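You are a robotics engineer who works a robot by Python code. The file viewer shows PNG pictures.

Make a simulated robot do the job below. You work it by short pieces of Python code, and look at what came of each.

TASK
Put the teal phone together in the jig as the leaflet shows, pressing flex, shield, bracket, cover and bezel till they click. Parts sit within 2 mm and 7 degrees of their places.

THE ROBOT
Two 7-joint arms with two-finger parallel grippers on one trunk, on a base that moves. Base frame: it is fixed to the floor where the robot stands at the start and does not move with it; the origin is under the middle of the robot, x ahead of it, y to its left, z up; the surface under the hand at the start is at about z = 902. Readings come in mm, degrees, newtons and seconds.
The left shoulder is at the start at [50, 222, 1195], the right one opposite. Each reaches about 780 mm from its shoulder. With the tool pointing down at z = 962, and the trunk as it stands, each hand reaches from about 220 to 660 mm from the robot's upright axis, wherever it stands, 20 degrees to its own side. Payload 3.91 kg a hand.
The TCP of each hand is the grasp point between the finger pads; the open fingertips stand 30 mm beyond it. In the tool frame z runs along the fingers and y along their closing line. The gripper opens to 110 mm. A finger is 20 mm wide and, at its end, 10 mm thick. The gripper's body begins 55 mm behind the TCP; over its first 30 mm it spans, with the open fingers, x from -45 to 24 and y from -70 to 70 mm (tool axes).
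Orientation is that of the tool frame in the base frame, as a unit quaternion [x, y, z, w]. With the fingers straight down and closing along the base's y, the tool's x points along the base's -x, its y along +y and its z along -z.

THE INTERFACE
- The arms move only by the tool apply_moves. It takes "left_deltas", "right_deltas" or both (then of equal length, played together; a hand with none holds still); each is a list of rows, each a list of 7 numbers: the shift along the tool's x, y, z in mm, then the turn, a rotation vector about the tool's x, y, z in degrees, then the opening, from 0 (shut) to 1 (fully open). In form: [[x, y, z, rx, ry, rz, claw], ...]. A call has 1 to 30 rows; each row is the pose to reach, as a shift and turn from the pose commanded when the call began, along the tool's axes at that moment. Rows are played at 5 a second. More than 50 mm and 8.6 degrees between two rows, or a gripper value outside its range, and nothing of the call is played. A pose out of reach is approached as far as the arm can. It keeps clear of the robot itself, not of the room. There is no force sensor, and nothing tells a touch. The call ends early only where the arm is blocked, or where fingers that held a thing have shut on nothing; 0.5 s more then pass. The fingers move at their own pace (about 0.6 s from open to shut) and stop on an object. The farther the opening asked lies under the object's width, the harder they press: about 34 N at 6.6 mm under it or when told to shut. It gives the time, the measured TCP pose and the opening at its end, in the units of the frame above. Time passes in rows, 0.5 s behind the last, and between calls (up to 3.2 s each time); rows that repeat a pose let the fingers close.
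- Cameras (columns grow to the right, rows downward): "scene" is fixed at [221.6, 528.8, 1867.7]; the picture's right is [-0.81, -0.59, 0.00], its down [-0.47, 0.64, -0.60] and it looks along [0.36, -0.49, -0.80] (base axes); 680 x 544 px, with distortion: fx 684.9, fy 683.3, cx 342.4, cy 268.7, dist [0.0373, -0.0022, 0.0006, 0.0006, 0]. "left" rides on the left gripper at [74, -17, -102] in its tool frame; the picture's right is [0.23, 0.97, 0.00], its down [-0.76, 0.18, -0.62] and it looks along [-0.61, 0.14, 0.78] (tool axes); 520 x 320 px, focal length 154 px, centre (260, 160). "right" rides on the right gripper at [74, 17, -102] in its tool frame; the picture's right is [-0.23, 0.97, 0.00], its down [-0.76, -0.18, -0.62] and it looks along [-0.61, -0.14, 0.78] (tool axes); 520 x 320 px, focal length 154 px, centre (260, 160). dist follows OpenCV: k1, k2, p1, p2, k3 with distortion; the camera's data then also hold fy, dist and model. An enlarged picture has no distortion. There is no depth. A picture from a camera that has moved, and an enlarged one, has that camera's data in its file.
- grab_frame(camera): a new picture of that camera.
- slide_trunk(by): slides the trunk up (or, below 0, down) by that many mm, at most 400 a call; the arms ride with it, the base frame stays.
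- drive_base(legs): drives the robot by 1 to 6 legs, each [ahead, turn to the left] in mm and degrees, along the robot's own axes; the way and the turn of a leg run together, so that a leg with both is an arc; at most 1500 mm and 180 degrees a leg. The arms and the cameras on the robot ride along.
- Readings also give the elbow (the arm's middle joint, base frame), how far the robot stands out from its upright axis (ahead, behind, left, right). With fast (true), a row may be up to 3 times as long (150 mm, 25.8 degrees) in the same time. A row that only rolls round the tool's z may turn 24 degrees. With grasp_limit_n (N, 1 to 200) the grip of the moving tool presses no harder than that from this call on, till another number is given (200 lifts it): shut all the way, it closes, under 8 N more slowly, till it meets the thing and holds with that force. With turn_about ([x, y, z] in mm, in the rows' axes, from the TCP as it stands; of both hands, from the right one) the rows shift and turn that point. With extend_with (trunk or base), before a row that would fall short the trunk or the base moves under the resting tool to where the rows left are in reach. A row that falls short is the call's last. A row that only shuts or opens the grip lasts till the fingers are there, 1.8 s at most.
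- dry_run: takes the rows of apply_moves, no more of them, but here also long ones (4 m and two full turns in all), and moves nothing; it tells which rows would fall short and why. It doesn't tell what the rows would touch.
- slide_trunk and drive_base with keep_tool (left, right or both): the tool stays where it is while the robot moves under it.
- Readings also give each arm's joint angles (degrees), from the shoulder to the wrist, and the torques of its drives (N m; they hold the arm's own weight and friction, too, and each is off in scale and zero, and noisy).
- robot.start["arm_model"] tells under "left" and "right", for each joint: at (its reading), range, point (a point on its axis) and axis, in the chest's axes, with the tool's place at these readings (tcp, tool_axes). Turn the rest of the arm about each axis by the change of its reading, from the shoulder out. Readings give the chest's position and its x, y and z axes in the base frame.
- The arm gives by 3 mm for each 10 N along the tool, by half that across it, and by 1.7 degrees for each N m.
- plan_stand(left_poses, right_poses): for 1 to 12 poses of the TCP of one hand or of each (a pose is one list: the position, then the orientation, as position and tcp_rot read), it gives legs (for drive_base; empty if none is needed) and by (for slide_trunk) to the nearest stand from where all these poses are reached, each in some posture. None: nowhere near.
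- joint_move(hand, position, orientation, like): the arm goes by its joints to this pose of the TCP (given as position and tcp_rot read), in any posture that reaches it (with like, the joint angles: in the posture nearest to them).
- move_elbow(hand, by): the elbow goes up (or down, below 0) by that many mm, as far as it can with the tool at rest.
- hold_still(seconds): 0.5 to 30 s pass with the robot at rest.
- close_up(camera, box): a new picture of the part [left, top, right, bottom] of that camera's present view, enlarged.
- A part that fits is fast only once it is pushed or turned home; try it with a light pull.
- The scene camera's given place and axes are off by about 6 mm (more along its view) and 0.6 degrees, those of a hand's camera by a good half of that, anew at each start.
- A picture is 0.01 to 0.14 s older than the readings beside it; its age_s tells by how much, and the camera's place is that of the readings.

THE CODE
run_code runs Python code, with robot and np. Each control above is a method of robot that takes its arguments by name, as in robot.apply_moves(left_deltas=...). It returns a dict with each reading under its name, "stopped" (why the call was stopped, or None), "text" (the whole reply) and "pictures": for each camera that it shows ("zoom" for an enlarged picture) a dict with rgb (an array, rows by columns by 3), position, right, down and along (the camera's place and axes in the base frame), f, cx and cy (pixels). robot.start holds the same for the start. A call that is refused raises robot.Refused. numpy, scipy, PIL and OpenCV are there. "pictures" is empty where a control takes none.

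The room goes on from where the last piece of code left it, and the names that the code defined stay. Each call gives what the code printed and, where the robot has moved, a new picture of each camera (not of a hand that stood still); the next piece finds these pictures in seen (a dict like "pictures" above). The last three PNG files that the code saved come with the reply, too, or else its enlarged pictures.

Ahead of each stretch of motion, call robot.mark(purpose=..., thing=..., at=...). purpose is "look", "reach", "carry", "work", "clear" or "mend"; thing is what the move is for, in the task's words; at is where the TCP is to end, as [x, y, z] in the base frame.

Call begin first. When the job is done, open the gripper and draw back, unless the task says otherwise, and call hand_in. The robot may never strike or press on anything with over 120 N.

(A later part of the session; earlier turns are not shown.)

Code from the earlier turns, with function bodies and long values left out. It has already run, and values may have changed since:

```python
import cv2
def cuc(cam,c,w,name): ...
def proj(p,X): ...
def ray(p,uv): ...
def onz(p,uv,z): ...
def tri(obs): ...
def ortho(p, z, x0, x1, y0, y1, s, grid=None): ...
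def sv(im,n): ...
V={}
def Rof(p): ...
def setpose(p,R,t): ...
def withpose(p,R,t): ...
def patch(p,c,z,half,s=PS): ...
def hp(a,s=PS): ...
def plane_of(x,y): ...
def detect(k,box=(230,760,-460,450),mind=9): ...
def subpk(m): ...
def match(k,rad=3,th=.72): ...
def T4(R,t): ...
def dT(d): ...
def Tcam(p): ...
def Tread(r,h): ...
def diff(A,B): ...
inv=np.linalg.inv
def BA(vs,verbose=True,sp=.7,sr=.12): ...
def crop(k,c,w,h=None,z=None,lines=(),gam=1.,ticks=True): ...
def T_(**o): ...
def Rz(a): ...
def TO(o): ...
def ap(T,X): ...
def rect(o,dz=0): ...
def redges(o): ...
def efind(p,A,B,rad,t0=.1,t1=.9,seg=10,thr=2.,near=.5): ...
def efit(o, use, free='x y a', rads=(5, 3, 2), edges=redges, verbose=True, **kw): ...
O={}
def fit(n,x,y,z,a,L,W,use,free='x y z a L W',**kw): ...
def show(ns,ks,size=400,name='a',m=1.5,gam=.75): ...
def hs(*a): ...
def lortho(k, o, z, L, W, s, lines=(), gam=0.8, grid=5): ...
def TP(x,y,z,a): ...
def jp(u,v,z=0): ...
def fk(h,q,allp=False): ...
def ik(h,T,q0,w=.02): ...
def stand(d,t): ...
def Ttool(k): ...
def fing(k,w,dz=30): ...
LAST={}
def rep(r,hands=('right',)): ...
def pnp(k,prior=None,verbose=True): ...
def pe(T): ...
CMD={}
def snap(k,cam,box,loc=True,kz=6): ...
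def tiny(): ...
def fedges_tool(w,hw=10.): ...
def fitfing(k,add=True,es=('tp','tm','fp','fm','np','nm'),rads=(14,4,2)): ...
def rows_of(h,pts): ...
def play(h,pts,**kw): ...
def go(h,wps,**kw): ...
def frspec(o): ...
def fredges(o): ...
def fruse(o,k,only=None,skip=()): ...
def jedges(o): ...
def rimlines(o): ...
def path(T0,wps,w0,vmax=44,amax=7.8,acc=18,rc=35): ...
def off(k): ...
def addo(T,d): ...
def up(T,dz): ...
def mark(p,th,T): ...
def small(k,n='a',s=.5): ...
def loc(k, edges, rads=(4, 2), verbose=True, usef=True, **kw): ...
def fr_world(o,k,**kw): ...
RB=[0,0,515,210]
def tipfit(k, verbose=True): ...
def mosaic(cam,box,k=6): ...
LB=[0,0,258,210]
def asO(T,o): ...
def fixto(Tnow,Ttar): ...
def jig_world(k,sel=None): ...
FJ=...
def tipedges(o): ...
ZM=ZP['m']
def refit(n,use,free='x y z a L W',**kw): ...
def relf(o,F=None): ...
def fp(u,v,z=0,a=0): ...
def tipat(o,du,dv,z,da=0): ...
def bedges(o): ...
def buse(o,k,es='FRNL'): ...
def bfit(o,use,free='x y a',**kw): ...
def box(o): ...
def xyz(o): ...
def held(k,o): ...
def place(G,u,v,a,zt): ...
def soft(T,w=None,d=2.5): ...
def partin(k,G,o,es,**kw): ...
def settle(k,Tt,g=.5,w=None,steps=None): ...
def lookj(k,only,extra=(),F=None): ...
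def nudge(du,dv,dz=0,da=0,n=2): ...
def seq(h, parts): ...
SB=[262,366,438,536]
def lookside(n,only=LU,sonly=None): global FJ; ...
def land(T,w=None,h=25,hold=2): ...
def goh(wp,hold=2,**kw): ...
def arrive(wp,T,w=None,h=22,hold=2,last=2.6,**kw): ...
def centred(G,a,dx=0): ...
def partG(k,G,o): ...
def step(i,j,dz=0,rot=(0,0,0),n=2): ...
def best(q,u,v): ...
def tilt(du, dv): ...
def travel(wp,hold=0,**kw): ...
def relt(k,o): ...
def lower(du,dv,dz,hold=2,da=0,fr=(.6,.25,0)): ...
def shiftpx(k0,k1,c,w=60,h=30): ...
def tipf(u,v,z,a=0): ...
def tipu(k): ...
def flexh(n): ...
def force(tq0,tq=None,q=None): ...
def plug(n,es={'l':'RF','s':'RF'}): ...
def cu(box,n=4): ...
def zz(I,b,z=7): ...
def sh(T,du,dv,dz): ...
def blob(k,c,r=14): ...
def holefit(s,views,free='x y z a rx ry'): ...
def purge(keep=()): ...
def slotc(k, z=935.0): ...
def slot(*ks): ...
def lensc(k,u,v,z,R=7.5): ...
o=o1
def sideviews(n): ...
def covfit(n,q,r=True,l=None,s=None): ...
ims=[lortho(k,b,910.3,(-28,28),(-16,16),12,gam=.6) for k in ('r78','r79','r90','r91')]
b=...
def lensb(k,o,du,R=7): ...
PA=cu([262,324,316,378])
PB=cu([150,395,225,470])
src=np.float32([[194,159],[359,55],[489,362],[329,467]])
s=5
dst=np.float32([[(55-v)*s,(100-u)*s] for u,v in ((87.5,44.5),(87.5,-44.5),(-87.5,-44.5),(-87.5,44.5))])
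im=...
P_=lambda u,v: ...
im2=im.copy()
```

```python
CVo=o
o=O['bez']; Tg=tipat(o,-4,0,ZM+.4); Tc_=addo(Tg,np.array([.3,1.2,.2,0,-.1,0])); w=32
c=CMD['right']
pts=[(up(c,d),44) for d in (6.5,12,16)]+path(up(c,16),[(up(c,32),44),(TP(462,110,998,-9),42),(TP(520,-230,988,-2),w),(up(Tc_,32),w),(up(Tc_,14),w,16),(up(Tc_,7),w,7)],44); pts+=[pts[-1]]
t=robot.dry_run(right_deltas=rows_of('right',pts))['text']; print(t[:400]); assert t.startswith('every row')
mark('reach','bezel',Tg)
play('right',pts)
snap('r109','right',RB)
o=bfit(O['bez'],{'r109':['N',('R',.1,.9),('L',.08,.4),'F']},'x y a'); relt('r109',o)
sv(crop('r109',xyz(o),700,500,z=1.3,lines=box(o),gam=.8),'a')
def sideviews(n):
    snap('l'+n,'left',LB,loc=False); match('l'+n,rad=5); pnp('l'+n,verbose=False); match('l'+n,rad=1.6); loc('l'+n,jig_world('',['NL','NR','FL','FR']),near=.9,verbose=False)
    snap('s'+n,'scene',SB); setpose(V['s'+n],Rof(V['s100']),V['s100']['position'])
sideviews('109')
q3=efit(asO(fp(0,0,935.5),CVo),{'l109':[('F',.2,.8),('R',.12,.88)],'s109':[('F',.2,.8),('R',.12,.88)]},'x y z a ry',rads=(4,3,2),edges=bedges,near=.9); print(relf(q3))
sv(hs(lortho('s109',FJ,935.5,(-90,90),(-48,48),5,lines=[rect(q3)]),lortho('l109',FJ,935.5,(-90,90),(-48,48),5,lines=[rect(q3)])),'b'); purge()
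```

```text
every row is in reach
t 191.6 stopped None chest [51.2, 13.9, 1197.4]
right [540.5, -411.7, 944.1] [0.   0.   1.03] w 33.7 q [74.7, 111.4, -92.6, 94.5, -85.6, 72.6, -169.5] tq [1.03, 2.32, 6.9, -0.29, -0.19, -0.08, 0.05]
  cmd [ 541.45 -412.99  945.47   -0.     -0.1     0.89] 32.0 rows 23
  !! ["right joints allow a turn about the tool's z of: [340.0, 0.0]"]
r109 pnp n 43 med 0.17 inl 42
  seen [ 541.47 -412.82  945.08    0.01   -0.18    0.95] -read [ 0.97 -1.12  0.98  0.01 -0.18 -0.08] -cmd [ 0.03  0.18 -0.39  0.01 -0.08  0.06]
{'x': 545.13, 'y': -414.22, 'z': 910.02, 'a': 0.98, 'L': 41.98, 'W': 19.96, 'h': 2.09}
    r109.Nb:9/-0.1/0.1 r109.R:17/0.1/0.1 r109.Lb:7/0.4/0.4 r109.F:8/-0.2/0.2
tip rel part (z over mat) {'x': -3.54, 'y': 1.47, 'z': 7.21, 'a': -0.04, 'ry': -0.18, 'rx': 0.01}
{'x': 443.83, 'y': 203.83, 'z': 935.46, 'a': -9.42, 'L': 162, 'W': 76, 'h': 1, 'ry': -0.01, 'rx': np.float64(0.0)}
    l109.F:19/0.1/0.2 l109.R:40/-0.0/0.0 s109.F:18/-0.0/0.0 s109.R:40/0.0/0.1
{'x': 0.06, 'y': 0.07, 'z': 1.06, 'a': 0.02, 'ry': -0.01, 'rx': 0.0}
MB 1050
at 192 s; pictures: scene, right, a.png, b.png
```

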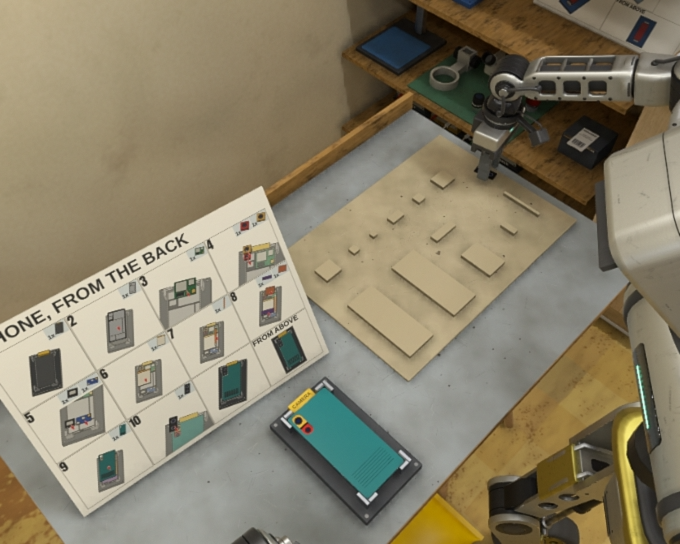

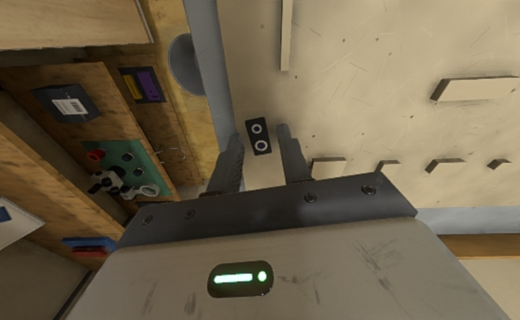

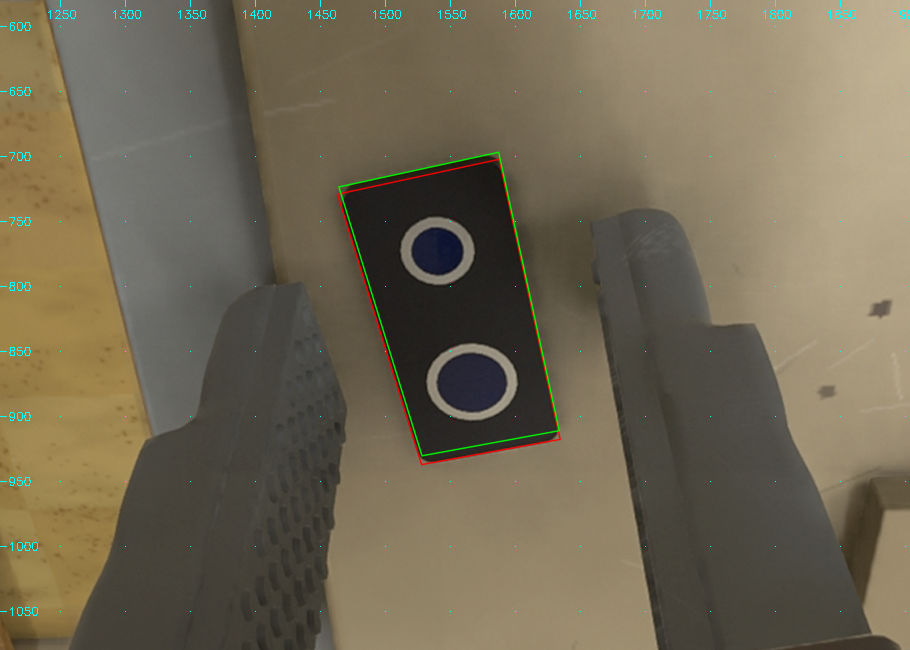

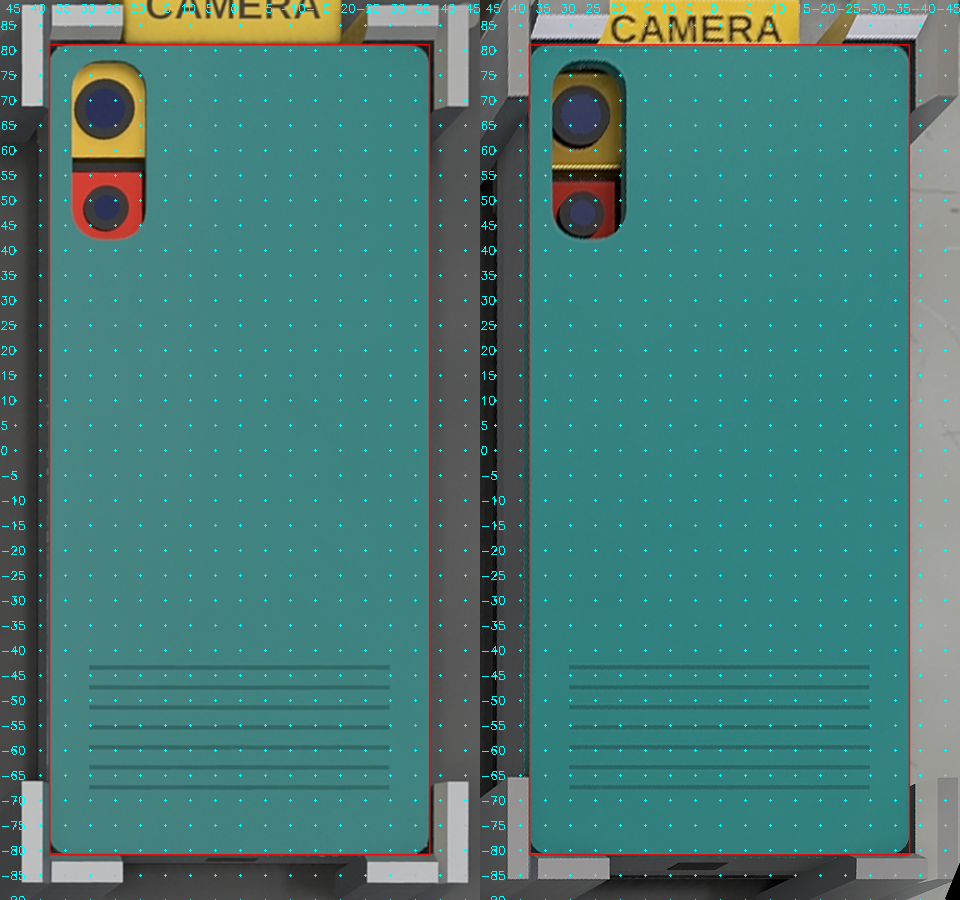

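```python
FJ={**FJ,'x':q3['x'],'y':q3['y'],'a':q3['a']}; O['bez']=o
lower(0,-.7,-6.8)
snap('r110','right',RB)
EB=['N',('R',.75,.92),('L',.08,.22),('R',.08,.3),'F']
o=bfit(O['bez'],{'r110':['N',('R',.1,.9),('L',.08,.4),'F']},'x y a'); rq=relt('r110',o)
if -.35<rq['z']<1.1 and abs(rq['y'])<1.8:
    play('right',[(CMD['right'],0)],grasp_limit_n=6)
    snap('r111','right',RB)
    o=bfit(asO(TO(o)@T4(np.eye(3),[0,rq['y'],0]),o),{'r111':EB},'x y a'); relt('r111',o); G=held('r111',o)
    sv(crop('r111',xyz(o),700,500,z=1.3,lines=box(o),gam=.8),'a')
else: tiny()
purge()
```

```text
t 192.7 stopped None chest [51.2, 13.8, 1197.4]
right [541.6, -413.3, 938.4] [-0.   -0.11  1.03] w 33.7 q [74.3, 110.9, -93.7, 93.8, -85.4, 71.2, -169.9] tq [1.29, 2.53, 6.73, -0.4, -0.09, -0.01, 0.01]
  cmd [ 541.33 -413.68  938.67   -0.     -0.1     0.89] 32.0 rows 5
  !! ["right joints allow a turn about the tool's z of: [340.0, 0.0]"]
r110 pnp n 38 med 0.19 inl 35
  seen [ 541.99 -414.54  937.97    0.01   -0.19    0.96] -read [ 0.39 -1.24 -0.43  0.01 -0.08 -0.07] -cmd [ 0.65 -0.86 -0.7   0.01 -0.09  0.07]
{'x': 545.14, 'y': -414.19, 'z': 910.02, 'a': 0.99, 'L': 41.98, 'W': 19.96, 'h': 2.09}
    r110.Nb:9/-0.1/0.1 r110.R:17/0.1/0.1 r110.Lb:7/0.3/0.3 r110.F:8/-0.2/0.2
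tip rel part (z over mat) {'x': -3.06, 'y': -0.29, 'z': 0.1, 'a': -0.03, 'ry': -0.19, 'rx': 0.01}
t 194.6 stopped None chest [51.2, 13.8, 1197.4]
right [541.6, -413.3, 938.4] [-0.   -0.11  1.03] w 19.5 q [74.4, 110.9, -93.7, 93.8, -85.4, 71.2, -169.9] tq [1.5, 2.64, 6.71, -0.44, -0.09, -0.03, 0.0]
  cmd [ 541.33 -413.68  938.67   -0.     -0.1     0.89] 0 rows 1
  !! ["right joints allow a turn about the tool's z of: [340.0, 0.0]"]
r111 pnp n 40 med 0.21 inl 37
  seen [ 541.99 -414.54  938.01   -0.     -0.2     0.96] -read [ 0.39 -1.24 -0.39  0.   -0.08 -0.07] -cmd [ 0.66 -0.86 -0.66  0.   -0.1   0.07]
{'x': 545.43, 'y': -414.47, 'z': np.float64(910.02), 'a': 1.49, 'L': 41.98, 'W': 19.96, 'h': 2.09, 'ry': np.float64(0.0), 'rx': np.float64(0.0)}
    r111.Nb:9/-0.0/0.0 r111.R:4/0.1/0.1 r111.Lb:3/0.1/0.1 r111.R:4/-0.0/0.0 r111.F:8/-0.1/0.1
tip rel part (z over mat) {'x': -3.34, 'y': 0.02, 'z': 0.14, 'a': -0.53, 'ry': -0.2, 'rx': -0.0}
in tip frame {'x': 3.35, 'y': 0.01, 'z': 2.0, 'a': 0.53, 'ry': 0.2, 'rx': 0.0}
MB 1074
at 195 s; pictures: scene, right, a.png
```

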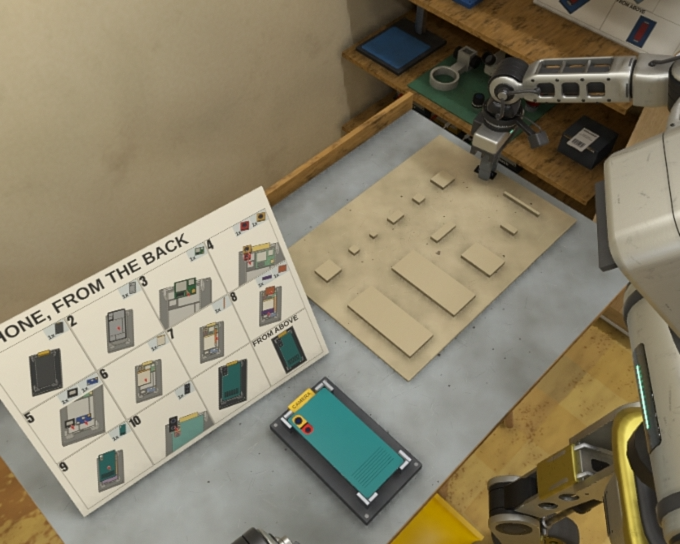

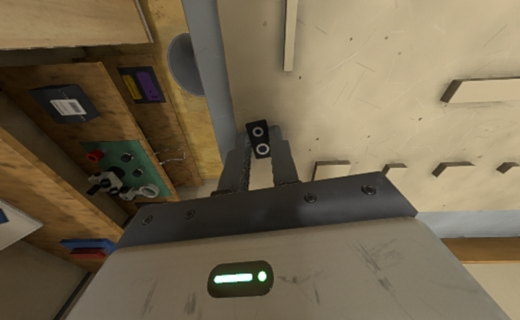

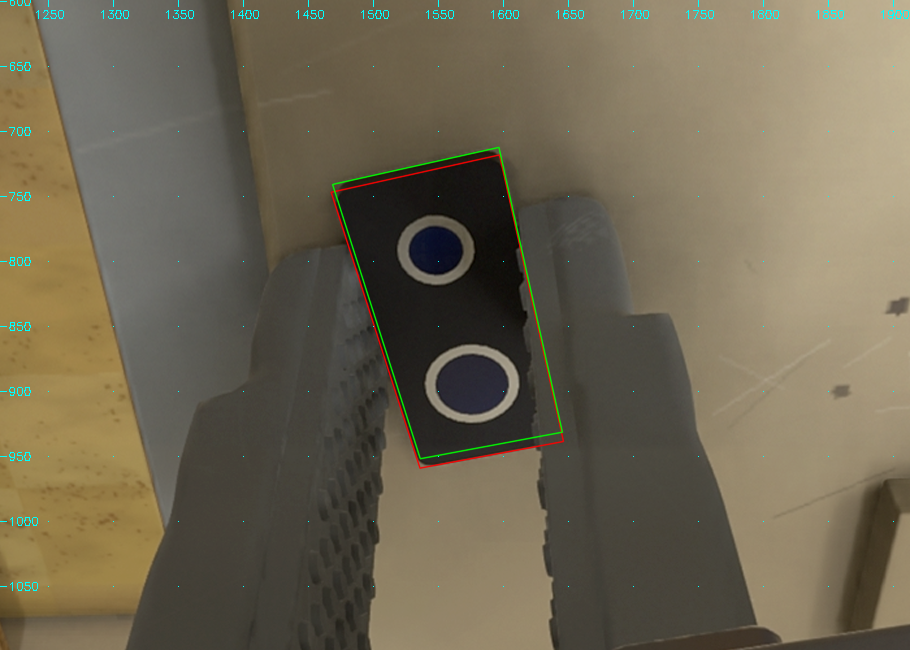

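```python
Tg=place(G,59.5,26,0,937.2); Tc_=addo(Tg,np.array([0,1.2,.2,0,-.03,0])); mark('carry','bezel',Tg); c=CMD['right']; print(pe(Tc_))
travel([(up(c,6),None,8),(addo(c,np.array([-1,8,32,0,0,0])),None),(TP(515,-170,990,-5),None),(TP(490,120,997,-9.5),None),(up(Tc_,20),None),(up(Tc_,11),None,14),(up(Tc_,5),None,6)],hold=1)
def lookc(k):
    E=bedges(q3); lookj(k,['none'],jig_world('',['FR'])+[(*E['R'],.12,.6),(*E['L'],.4,.7)])
lookc('r112'); shiftpx('r111','r112',(1560,840),50,90); q=partG('r112',G,o)
sideviews('112')
def bezl(ks,q,dus=(9,-11)):
    for du in dus:
        X=T_(**{k:lensb(k,q,du) for k in ks}); print('   lens',du,'-> centre',np.round(ap(inv(fp(0,0)),X)-[du,0,.17],2))
sv(crop('r112',xyz(q),700,500,z=1.3,lines=box(q),gam=.8),'a'); sv(hs(crop('l112',xyz(q),300,300,z=2.4,lines=box(q),gam=.8),crop('s112',xyz(q),300,300,z=2.4,lines=box(q),gam=.8)),'b'); purge()
```

```text
[503.48 221.51 967.4    0.01  -0.03  -9.94]
t 198.9 stopped None chest [51.2, 13.9, 1197.0]
right [502.0, 221.7, 971.9] [ 0.02 -0.23 -9.98] w 19.5 q [81.3, 14.8, -83.2, 76.8, -99.3, 92.5, -79.6] tq [13.85, 0.36, 6.61, 0.78, -0.17, -0.14, 0.04]
  cmd [503.48 221.51 972.4    0.01  -0.03  -9.94] 0.0 rows 21
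  !! ["right joints allow a turn about the tool's z of: [260.0, -90.0]"]
r112 loc feat 68 0.1 edges -0.2 0.1 0.3 0.0 0.2 -0.1 -0.1 -0.1 -0.7
  seen [502.9  221.58 972.46  -0.05  -0.11 -10.04] -read [ 0.9  -0.12  0.56 -0.05  0.13 -0.06] -cmd [-0.58  0.07  0.06 -0.07 -0.07 -0.1 ]
shift (row,col) [-0.05 -0.03]
part {'x': 58.78, 'y': 27.13, 'z': 10.07, 'a': -0.1, 'ry': 0.08, 'rx': -0.05} tip z 942.46
MB 1094
at 199 s; pictures: scene, right, a.png, b.png
```

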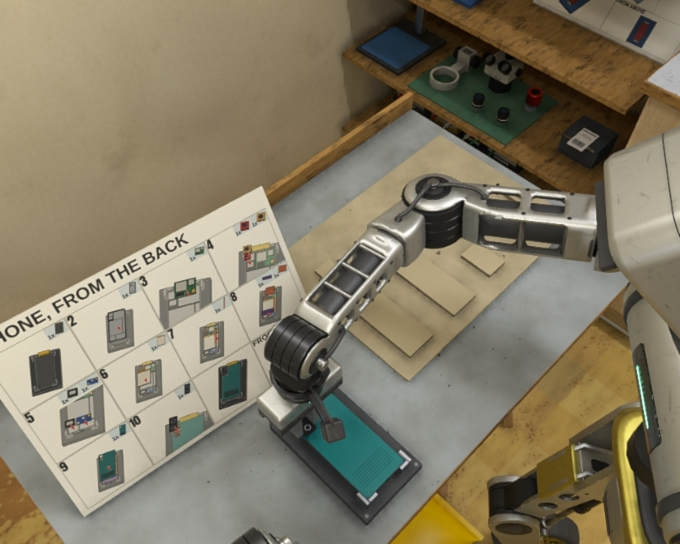

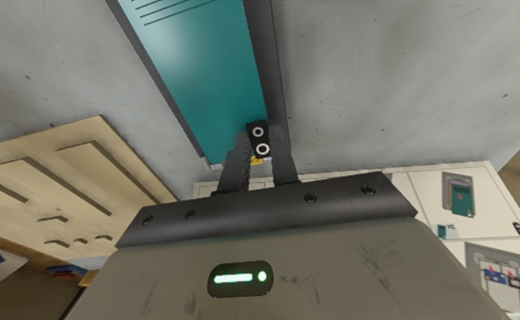

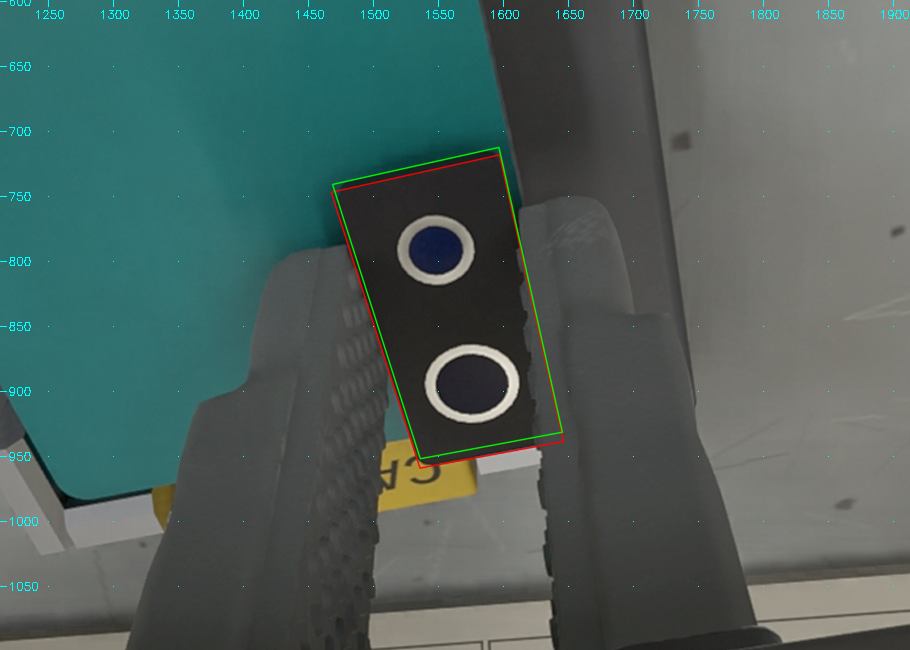

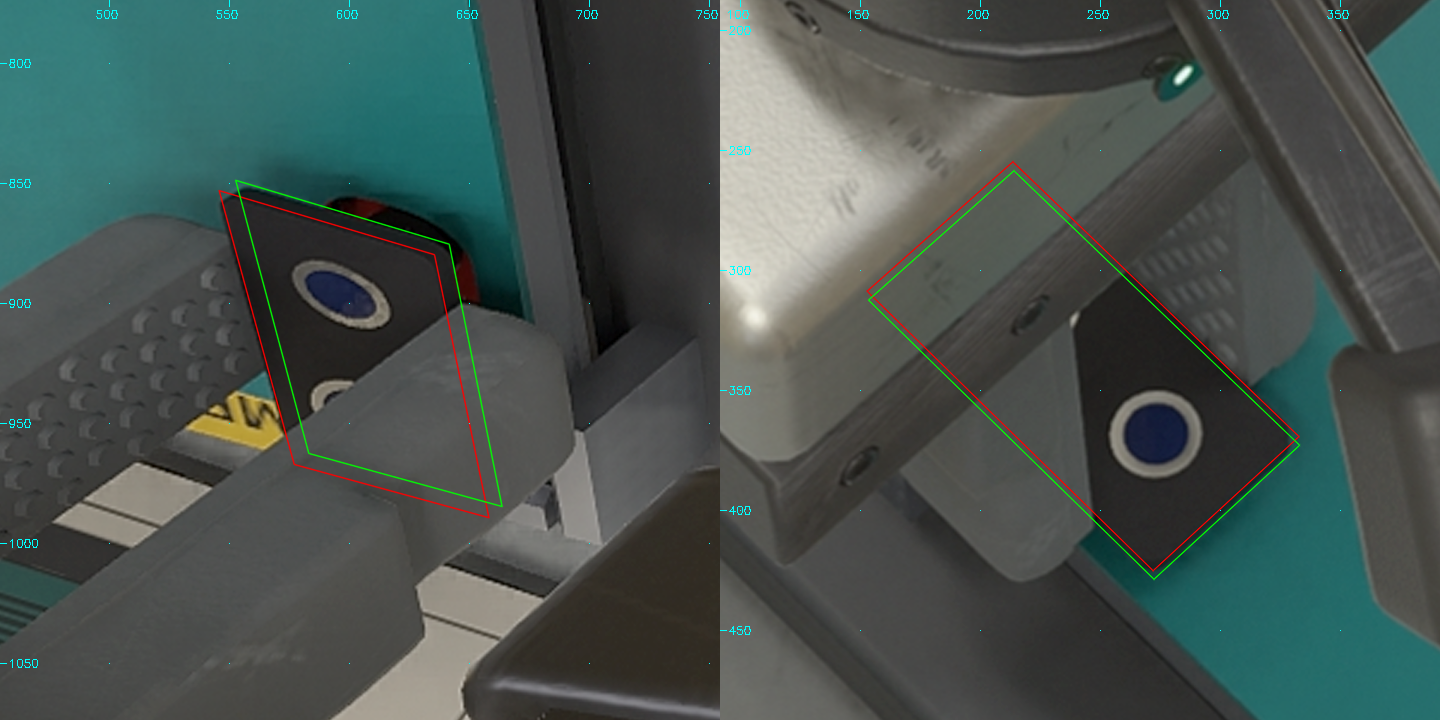

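```python
lower(.4,-.4,-4.6)
lookc('r113'); q=partG('r113',G,o); sideviews('113'); bezl(['r113','l113','s113'],q,(-11,)); best(q,59.5,26)
sv(hs(crop('l113',xyz(q),300,300,z=2.4,lines=box(q),gam=.8),crop('s113',xyz(q),300,300,z=2.4,lines=box(q),gam=.8)),'b'); purge()
```

```text
t 200.0 stopped None chest [51.1, 13.8, 1197.0]
right [505.0, 221.5, 967.8] [ 0.01 -0.11 -9.98] w 19.5 q [80.8, 14.9, -83.5, 76.6, -99.6, 92.0, -79.8] tq [14.42, 0.04, 6.95, 0.46, -0.28, -0.12, 0.0]
  cmd [503.81 221.05 967.8    0.01  -0.03  -9.94] 0.0 rows 5
  !! ["right joints allow a turn about the tool's z of: [260.0, -90.0]"]
r113 loc feat 64 0.15 edges -0.2 0.1 0.2 -0.3 0.1 -0.1 -0.1 -0.2 -0.7
  seen [503.83 220.75 967.82  -0.08  -0.04 -10.06] -read [-1.17 -0.75  0.02 -0.07  0.09 -0.07] -cmd [ 0.02 -0.3   0.02 -0.08  0.01 -0.11]
part {'x': 59.79, 'y': 26.45, 'z': 5.42, 'a': -0.11, 'ry': 0.16, 'rx': -0.07} tip z 937.82
[496.12 222.07 940.38] [0.03 0.07 0.05]
   lens -11 -> centre [ 59.6   26.56 940.21]
best steps [(0.45, 0, 0, [59.79, 26.45]), (0.49, -1, 0, [59.01, 25.83]), (0.91, 0, -1, [60.41, 25.67])]
MB 1115
at 200 s; pictures: scene, right, b.png
```

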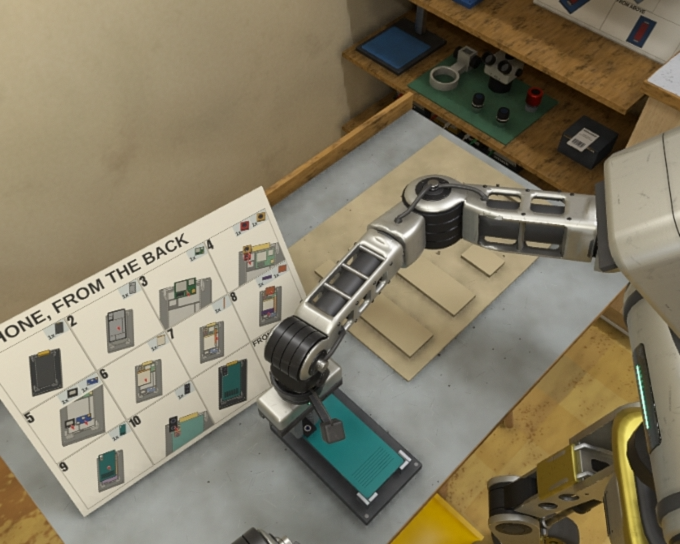

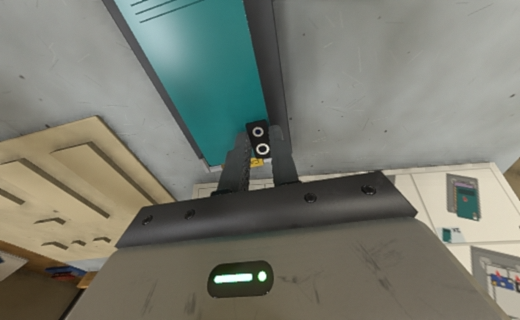

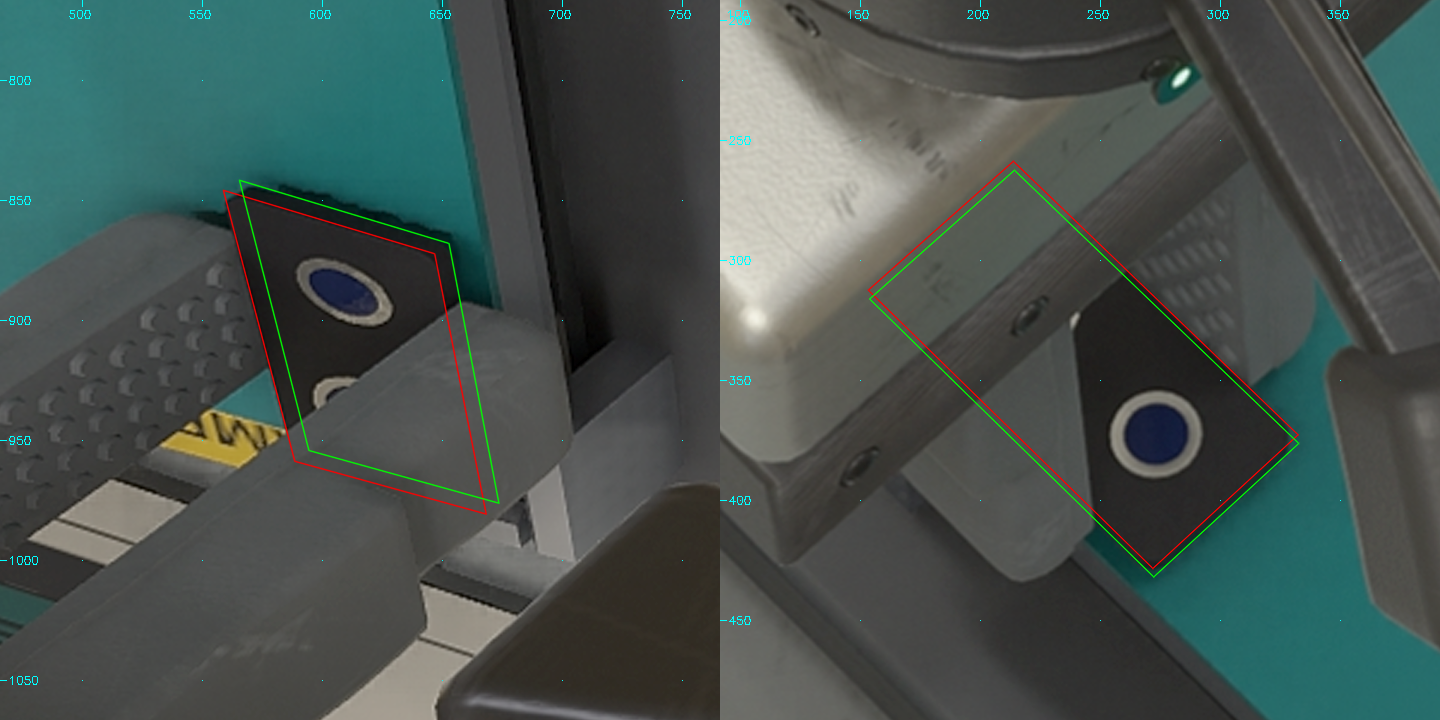

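```python
play('right',[(CMD['right'],25)])
lookc('r114'); sideviews('114'); tipu('r114'); qb=asO(fp(59.5,26,938.8),o); bezl(['r114','l114','s114'],qb,(-11,))
sv(crop('r114',xyz(qb),700,500,z=1.3,lines=box(qb),gam=.8),'a')
sv(hs(crop('l114',xyz(qb),300,300,z=2.4,lines=box(qb),gam=.8),crop('s114',xyz(qb),300,300,z=2.4,lines=box(qb),gam=.8)),'b'); purge()
```

```text
t 200.9 stopped None chest [51.2, 13.8, 1197.0]
right [505.2, 221.6, 967.9] [ 0.01 -0.11 -9.98] w 25.2 q [80.9, 14.9, -83.5, 76.6, -99.6, 92.0, -79.8] tq [14.08, 0.0, 6.72, 0.47, -0.07, -0.03, 0.01]
  cmd [503.81 221.05 967.8    0.01  -0.03  -9.94] 25 rows 1
  !! ["right joints allow a turn about the tool's z of: [260.0, -90.0]"]
r114 loc feat 69 0.12 edges -0.1 0.0 0.3 -0.2 0.2 -0.1 -0.1 -0.7
  seen [503.99 220.86 967.97  -0.06  -0.04 -10.06] -read [-1.21 -0.74  0.07 -0.06  0.08 -0.08] -cmd [ 0.18 -0.19  0.17 -0.07 -0.   -0.12]
tips {'x': 56.59, 'y': 26.62, 'z': 3.57, 'a': -0.65, 'ry': -0.04, 'rx': -0.06} z 937.97
[495.47 221.24 939.22] [0.05 0.09 0.04]
   lens -11 -> centre [ 59.1   25.63 939.05]
MB 1136
at 201 s; pictures: scene, right, a.png, b.png
```

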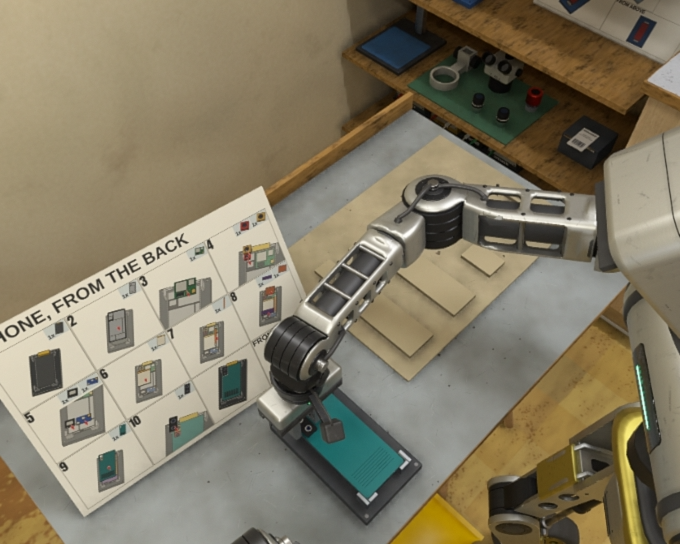

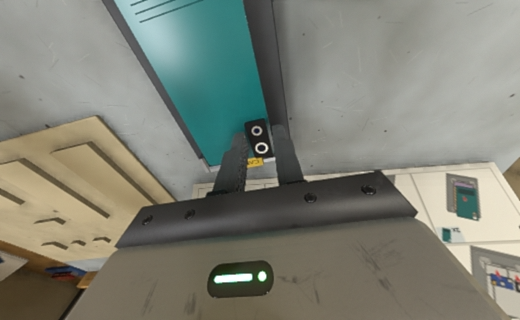

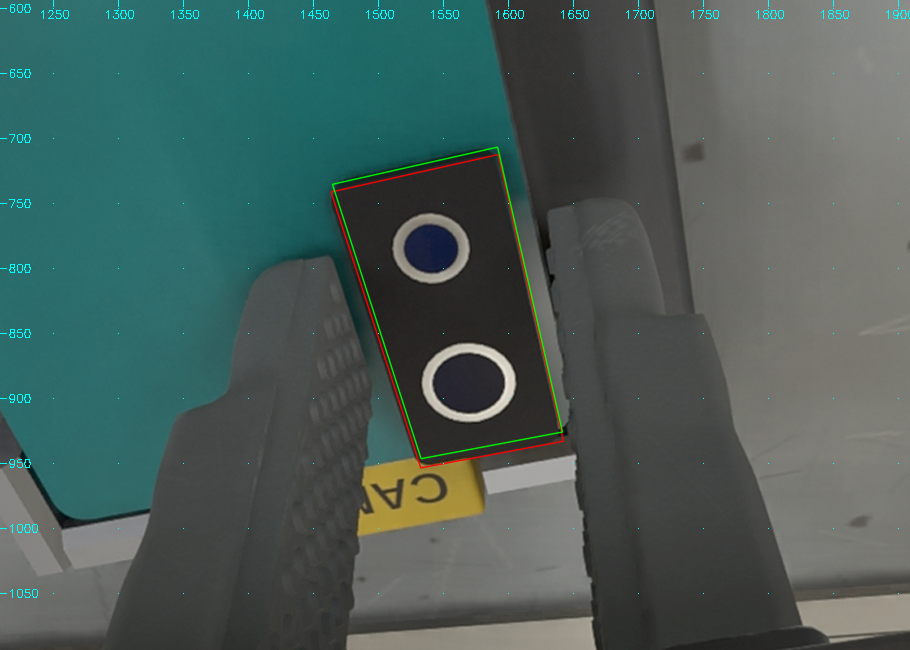

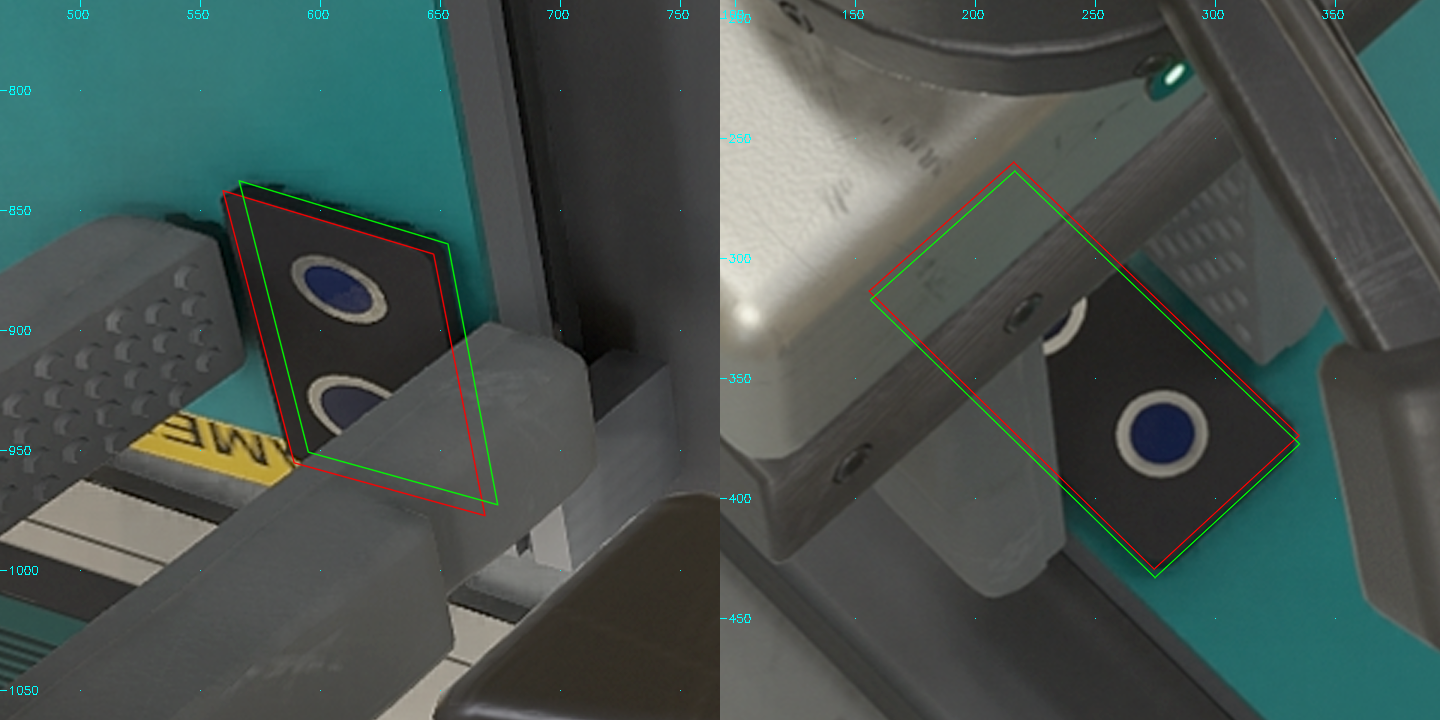

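```python
c=CMD['right']; C114=c; mark('work','bezel',tipf(59,25.8,937.6)); tq0=LAST['right_joint torques']
play('right',[(up(c,2.5),25),(sh(c,1,-.3,5.5),25),(sh(c,1,-.3,5.5),0)],grasp_limit_n=200)
assert LAST['right_gripper_width']<2
c=sh(c,2,-.5,0); C115=c
play('right',[(up(c,d),0) for d in (3.8,1.8,-.8,-4,-7.5,-10.5)])
force(tq0)
lookc('r115'); sideviews('115'); tipu('r115'); qb=asO(fp(59.1,25.8,937.6),o)
sv(crop('r115',xyz(qb),700,500,z=1.3,lines=box(qb),gam=.8),'a')
sv(hs(crop('l115',xyz(qb),300,300,z=2.4,lines=box(qb),gam=.8),crop('s115',xyz(qb),300,300,z=2.4,lines=box(qb),gam=.8)),'b'); purge()
```

```text
t 202.0 stopped None chest [51.2, 13.8, 1197.0]
right [505.0, 221.7, 973.5] [ 0.12 -0.1  -9.98] w 0.1 q [81.3, 15.1, -83.2, 76.8, -99.2, 92.5, -79.8] tq [13.96, 0.3, 6.71, 0.54, -0.07, -0.07, 0.01]
  cmd [504.75 220.59 973.3    0.01  -0.03  -9.94] 0 rows 3
  !! ["right joints allow a turn about the tool's z of: [260.0, -90.0]"]
t 203.4 stopped None chest [51.2, 12.8, 1196.6]
right [506.6, 220.8, 967.9] [  0.48  -0.19 -10.1 ] w 0.1 q [80.7, 15.3, -83.5, 76.7, -100.0, 91.4, -80.1] tq [5.11, 0.16, -0.06, 0.55, 0.5, 0.03, -0.04]
  cmd [505.7  220.23 957.3    0.01  -0.03  -9.94] 0 rows 6
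  !! ["right joints allow a turn about the tool's z of: [260.0, -90.0]"]
force on part (N, base axes) [ -2.6  -1.8 -19.2]
r115 loc feat 70 0.17 edges -0.2 0.0 0.3 -0.4 0.2 -0.0 -0.1 -0.1 -0.8
  seen [506.39 220.14 967.34   0.49  -0.39 -10.11] -read [-0.21 -0.66 -0.56 -0.03 -0.2  -0.01] -cmd [ 0.69 -0.09 10.04  0.41 -0.44 -0.16]
tips {'x': 59.26, 'y': 26.58, 'z': 2.94, 'a': -0.69, 'ry': -0.39, 'rx': 0.49} z 937.34
MB 1157
at 203 s; pictures: scene, right, a.png, b.png
```

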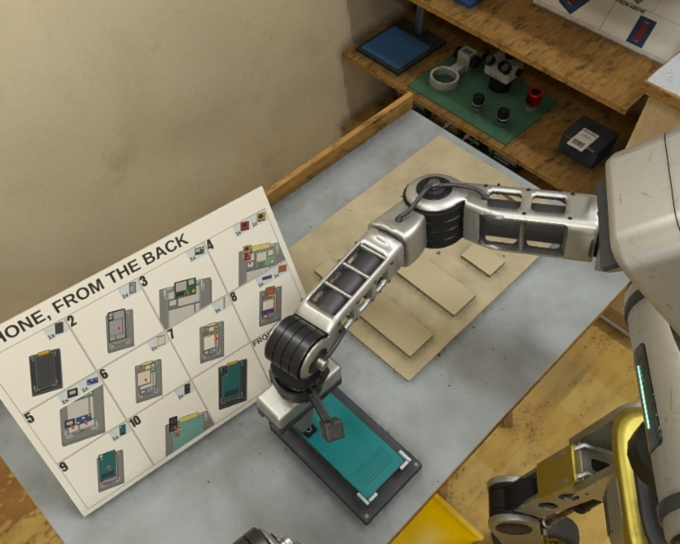

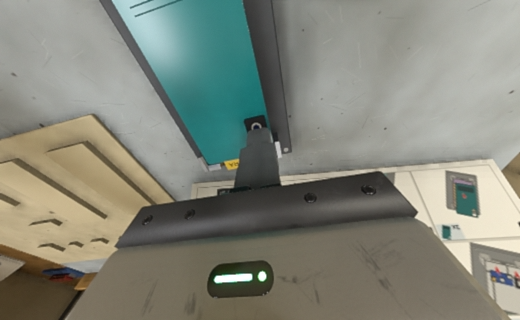

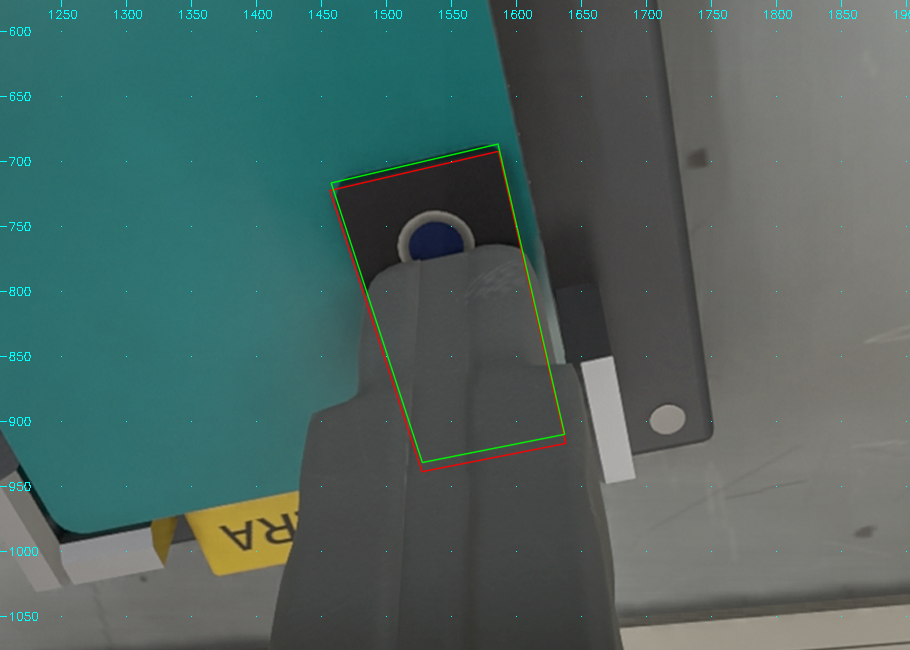

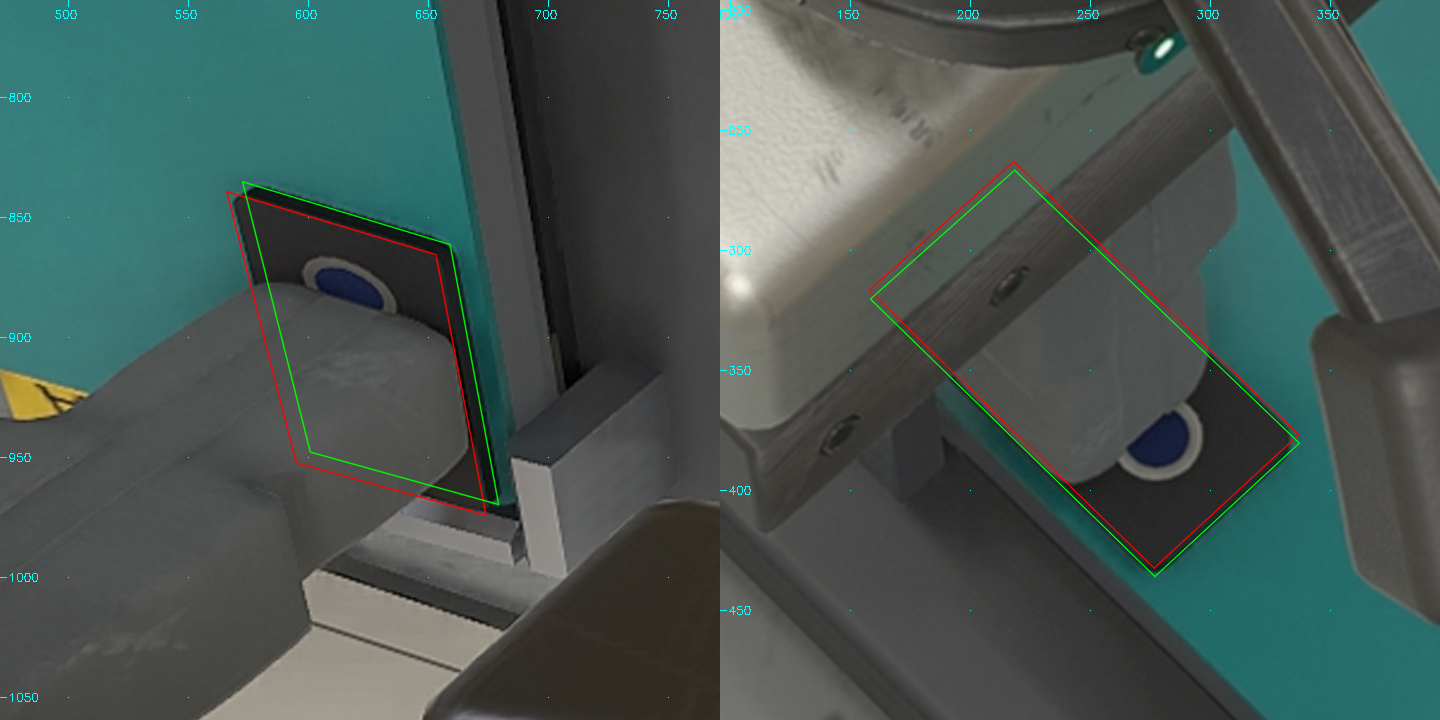

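```python
c=C115; Tn=sh(c,-3.6,-.5,-1.6); mark('work','bezel',tipf(55.5,25.8,936.2))
play('right',[(up(c,-5),0),(up(c,-1),0),(up(c,2.5),0),(sh(c,-2,-.3,3.5),27),(sh(c,-3.6,-.5,3.2),27),(up(Tn,3.8),27),(up(Tn,2),27),(up(Tn,.6),27),(Tn,27),(Tn,27)])
lookc('r116'); sideviews('116'); tipu('r116'); bezl(['r116','l116','s116'],qb,(-11,))
q4=efit(q3,{'l116':[('R',.3,.88)],'s116':[('R',.5,.88)],'r116':[('R',.12,.6),('L',.4,.7)]},'y z a ry',rads=(4,3,2),edges=bedges,near=.9); print(relf(q4))
sv(crop('r116',xyz(qb),700,500,z=1.3,lines=box(qb),gam=.8),'a')
sv(hs(crop('l116',xyz(qb),300,300,z=2.4,gam=.8),crop('s116',xyz(qb),300,300,z=2.4,gam=.8)),'b'); purge()
```

```text
t 205.5 stopped None chest [52.0, 14.0, 1195.9]
right [501.2, 220.6, 965.1] [ 0.24 -0.09 -9.98] w 27.0 q [80.6, 15.4, -83.7, 77.5, -99.7, 91.7, -79.4] tq [13.57, -0.22, 6.57, 0.48, -0.13, -0.06, 0.0]
  cmd [502.07 220.32 966.2    0.01  -0.03  -9.94] 27 rows 10
  !! ["right joints allow a turn about the tool's z of: [260.0, -90.0]"]
r116 loc feat 66 0.14 edges -0.4 -0.2 0.3 -0.6 0.2 -0.3 -0.7 0.0
  seen [502.1  219.44 965.55   0.06  -0.13 -10.02] -read [ 0.9  -1.16  0.45 -0.19 -0.   -0.03] -cmd [ 0.03 -0.88 -0.65  0.03 -0.11 -0.07]
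tips {'x': 55.0, 'y': 24.97, 'z': 1.15, 'a': -0.6, 'ry': -0.13, 'rx': 0.06} z 935.55
[495.26 221.5  938.05] [0.05 0.08 0.04]
   lens -11 -> centre [ 58.85  25.85 937.88]
{'x': 443.83, 'y': 203.82, 'z': 935.63, 'a': -9.42, 'L': 162, 'W': 76, 'h': 1, 'ry': -0.06, 'rx': np.float64(0.0)}
    l116.R:40/0.0/0.1 s116.R:25/-0.5/0.5 r116.R:40/-0.1/0.1 r116.L:40/-0.0/0.1
{'x': 0.0, 'y': -0.0, 'z': 1.23, 'a': 0.0, 'ry': -0.06, 'rx': -0.0}
MB 1177
at 206 s; pictures: scene, right, a.png, b.png
```

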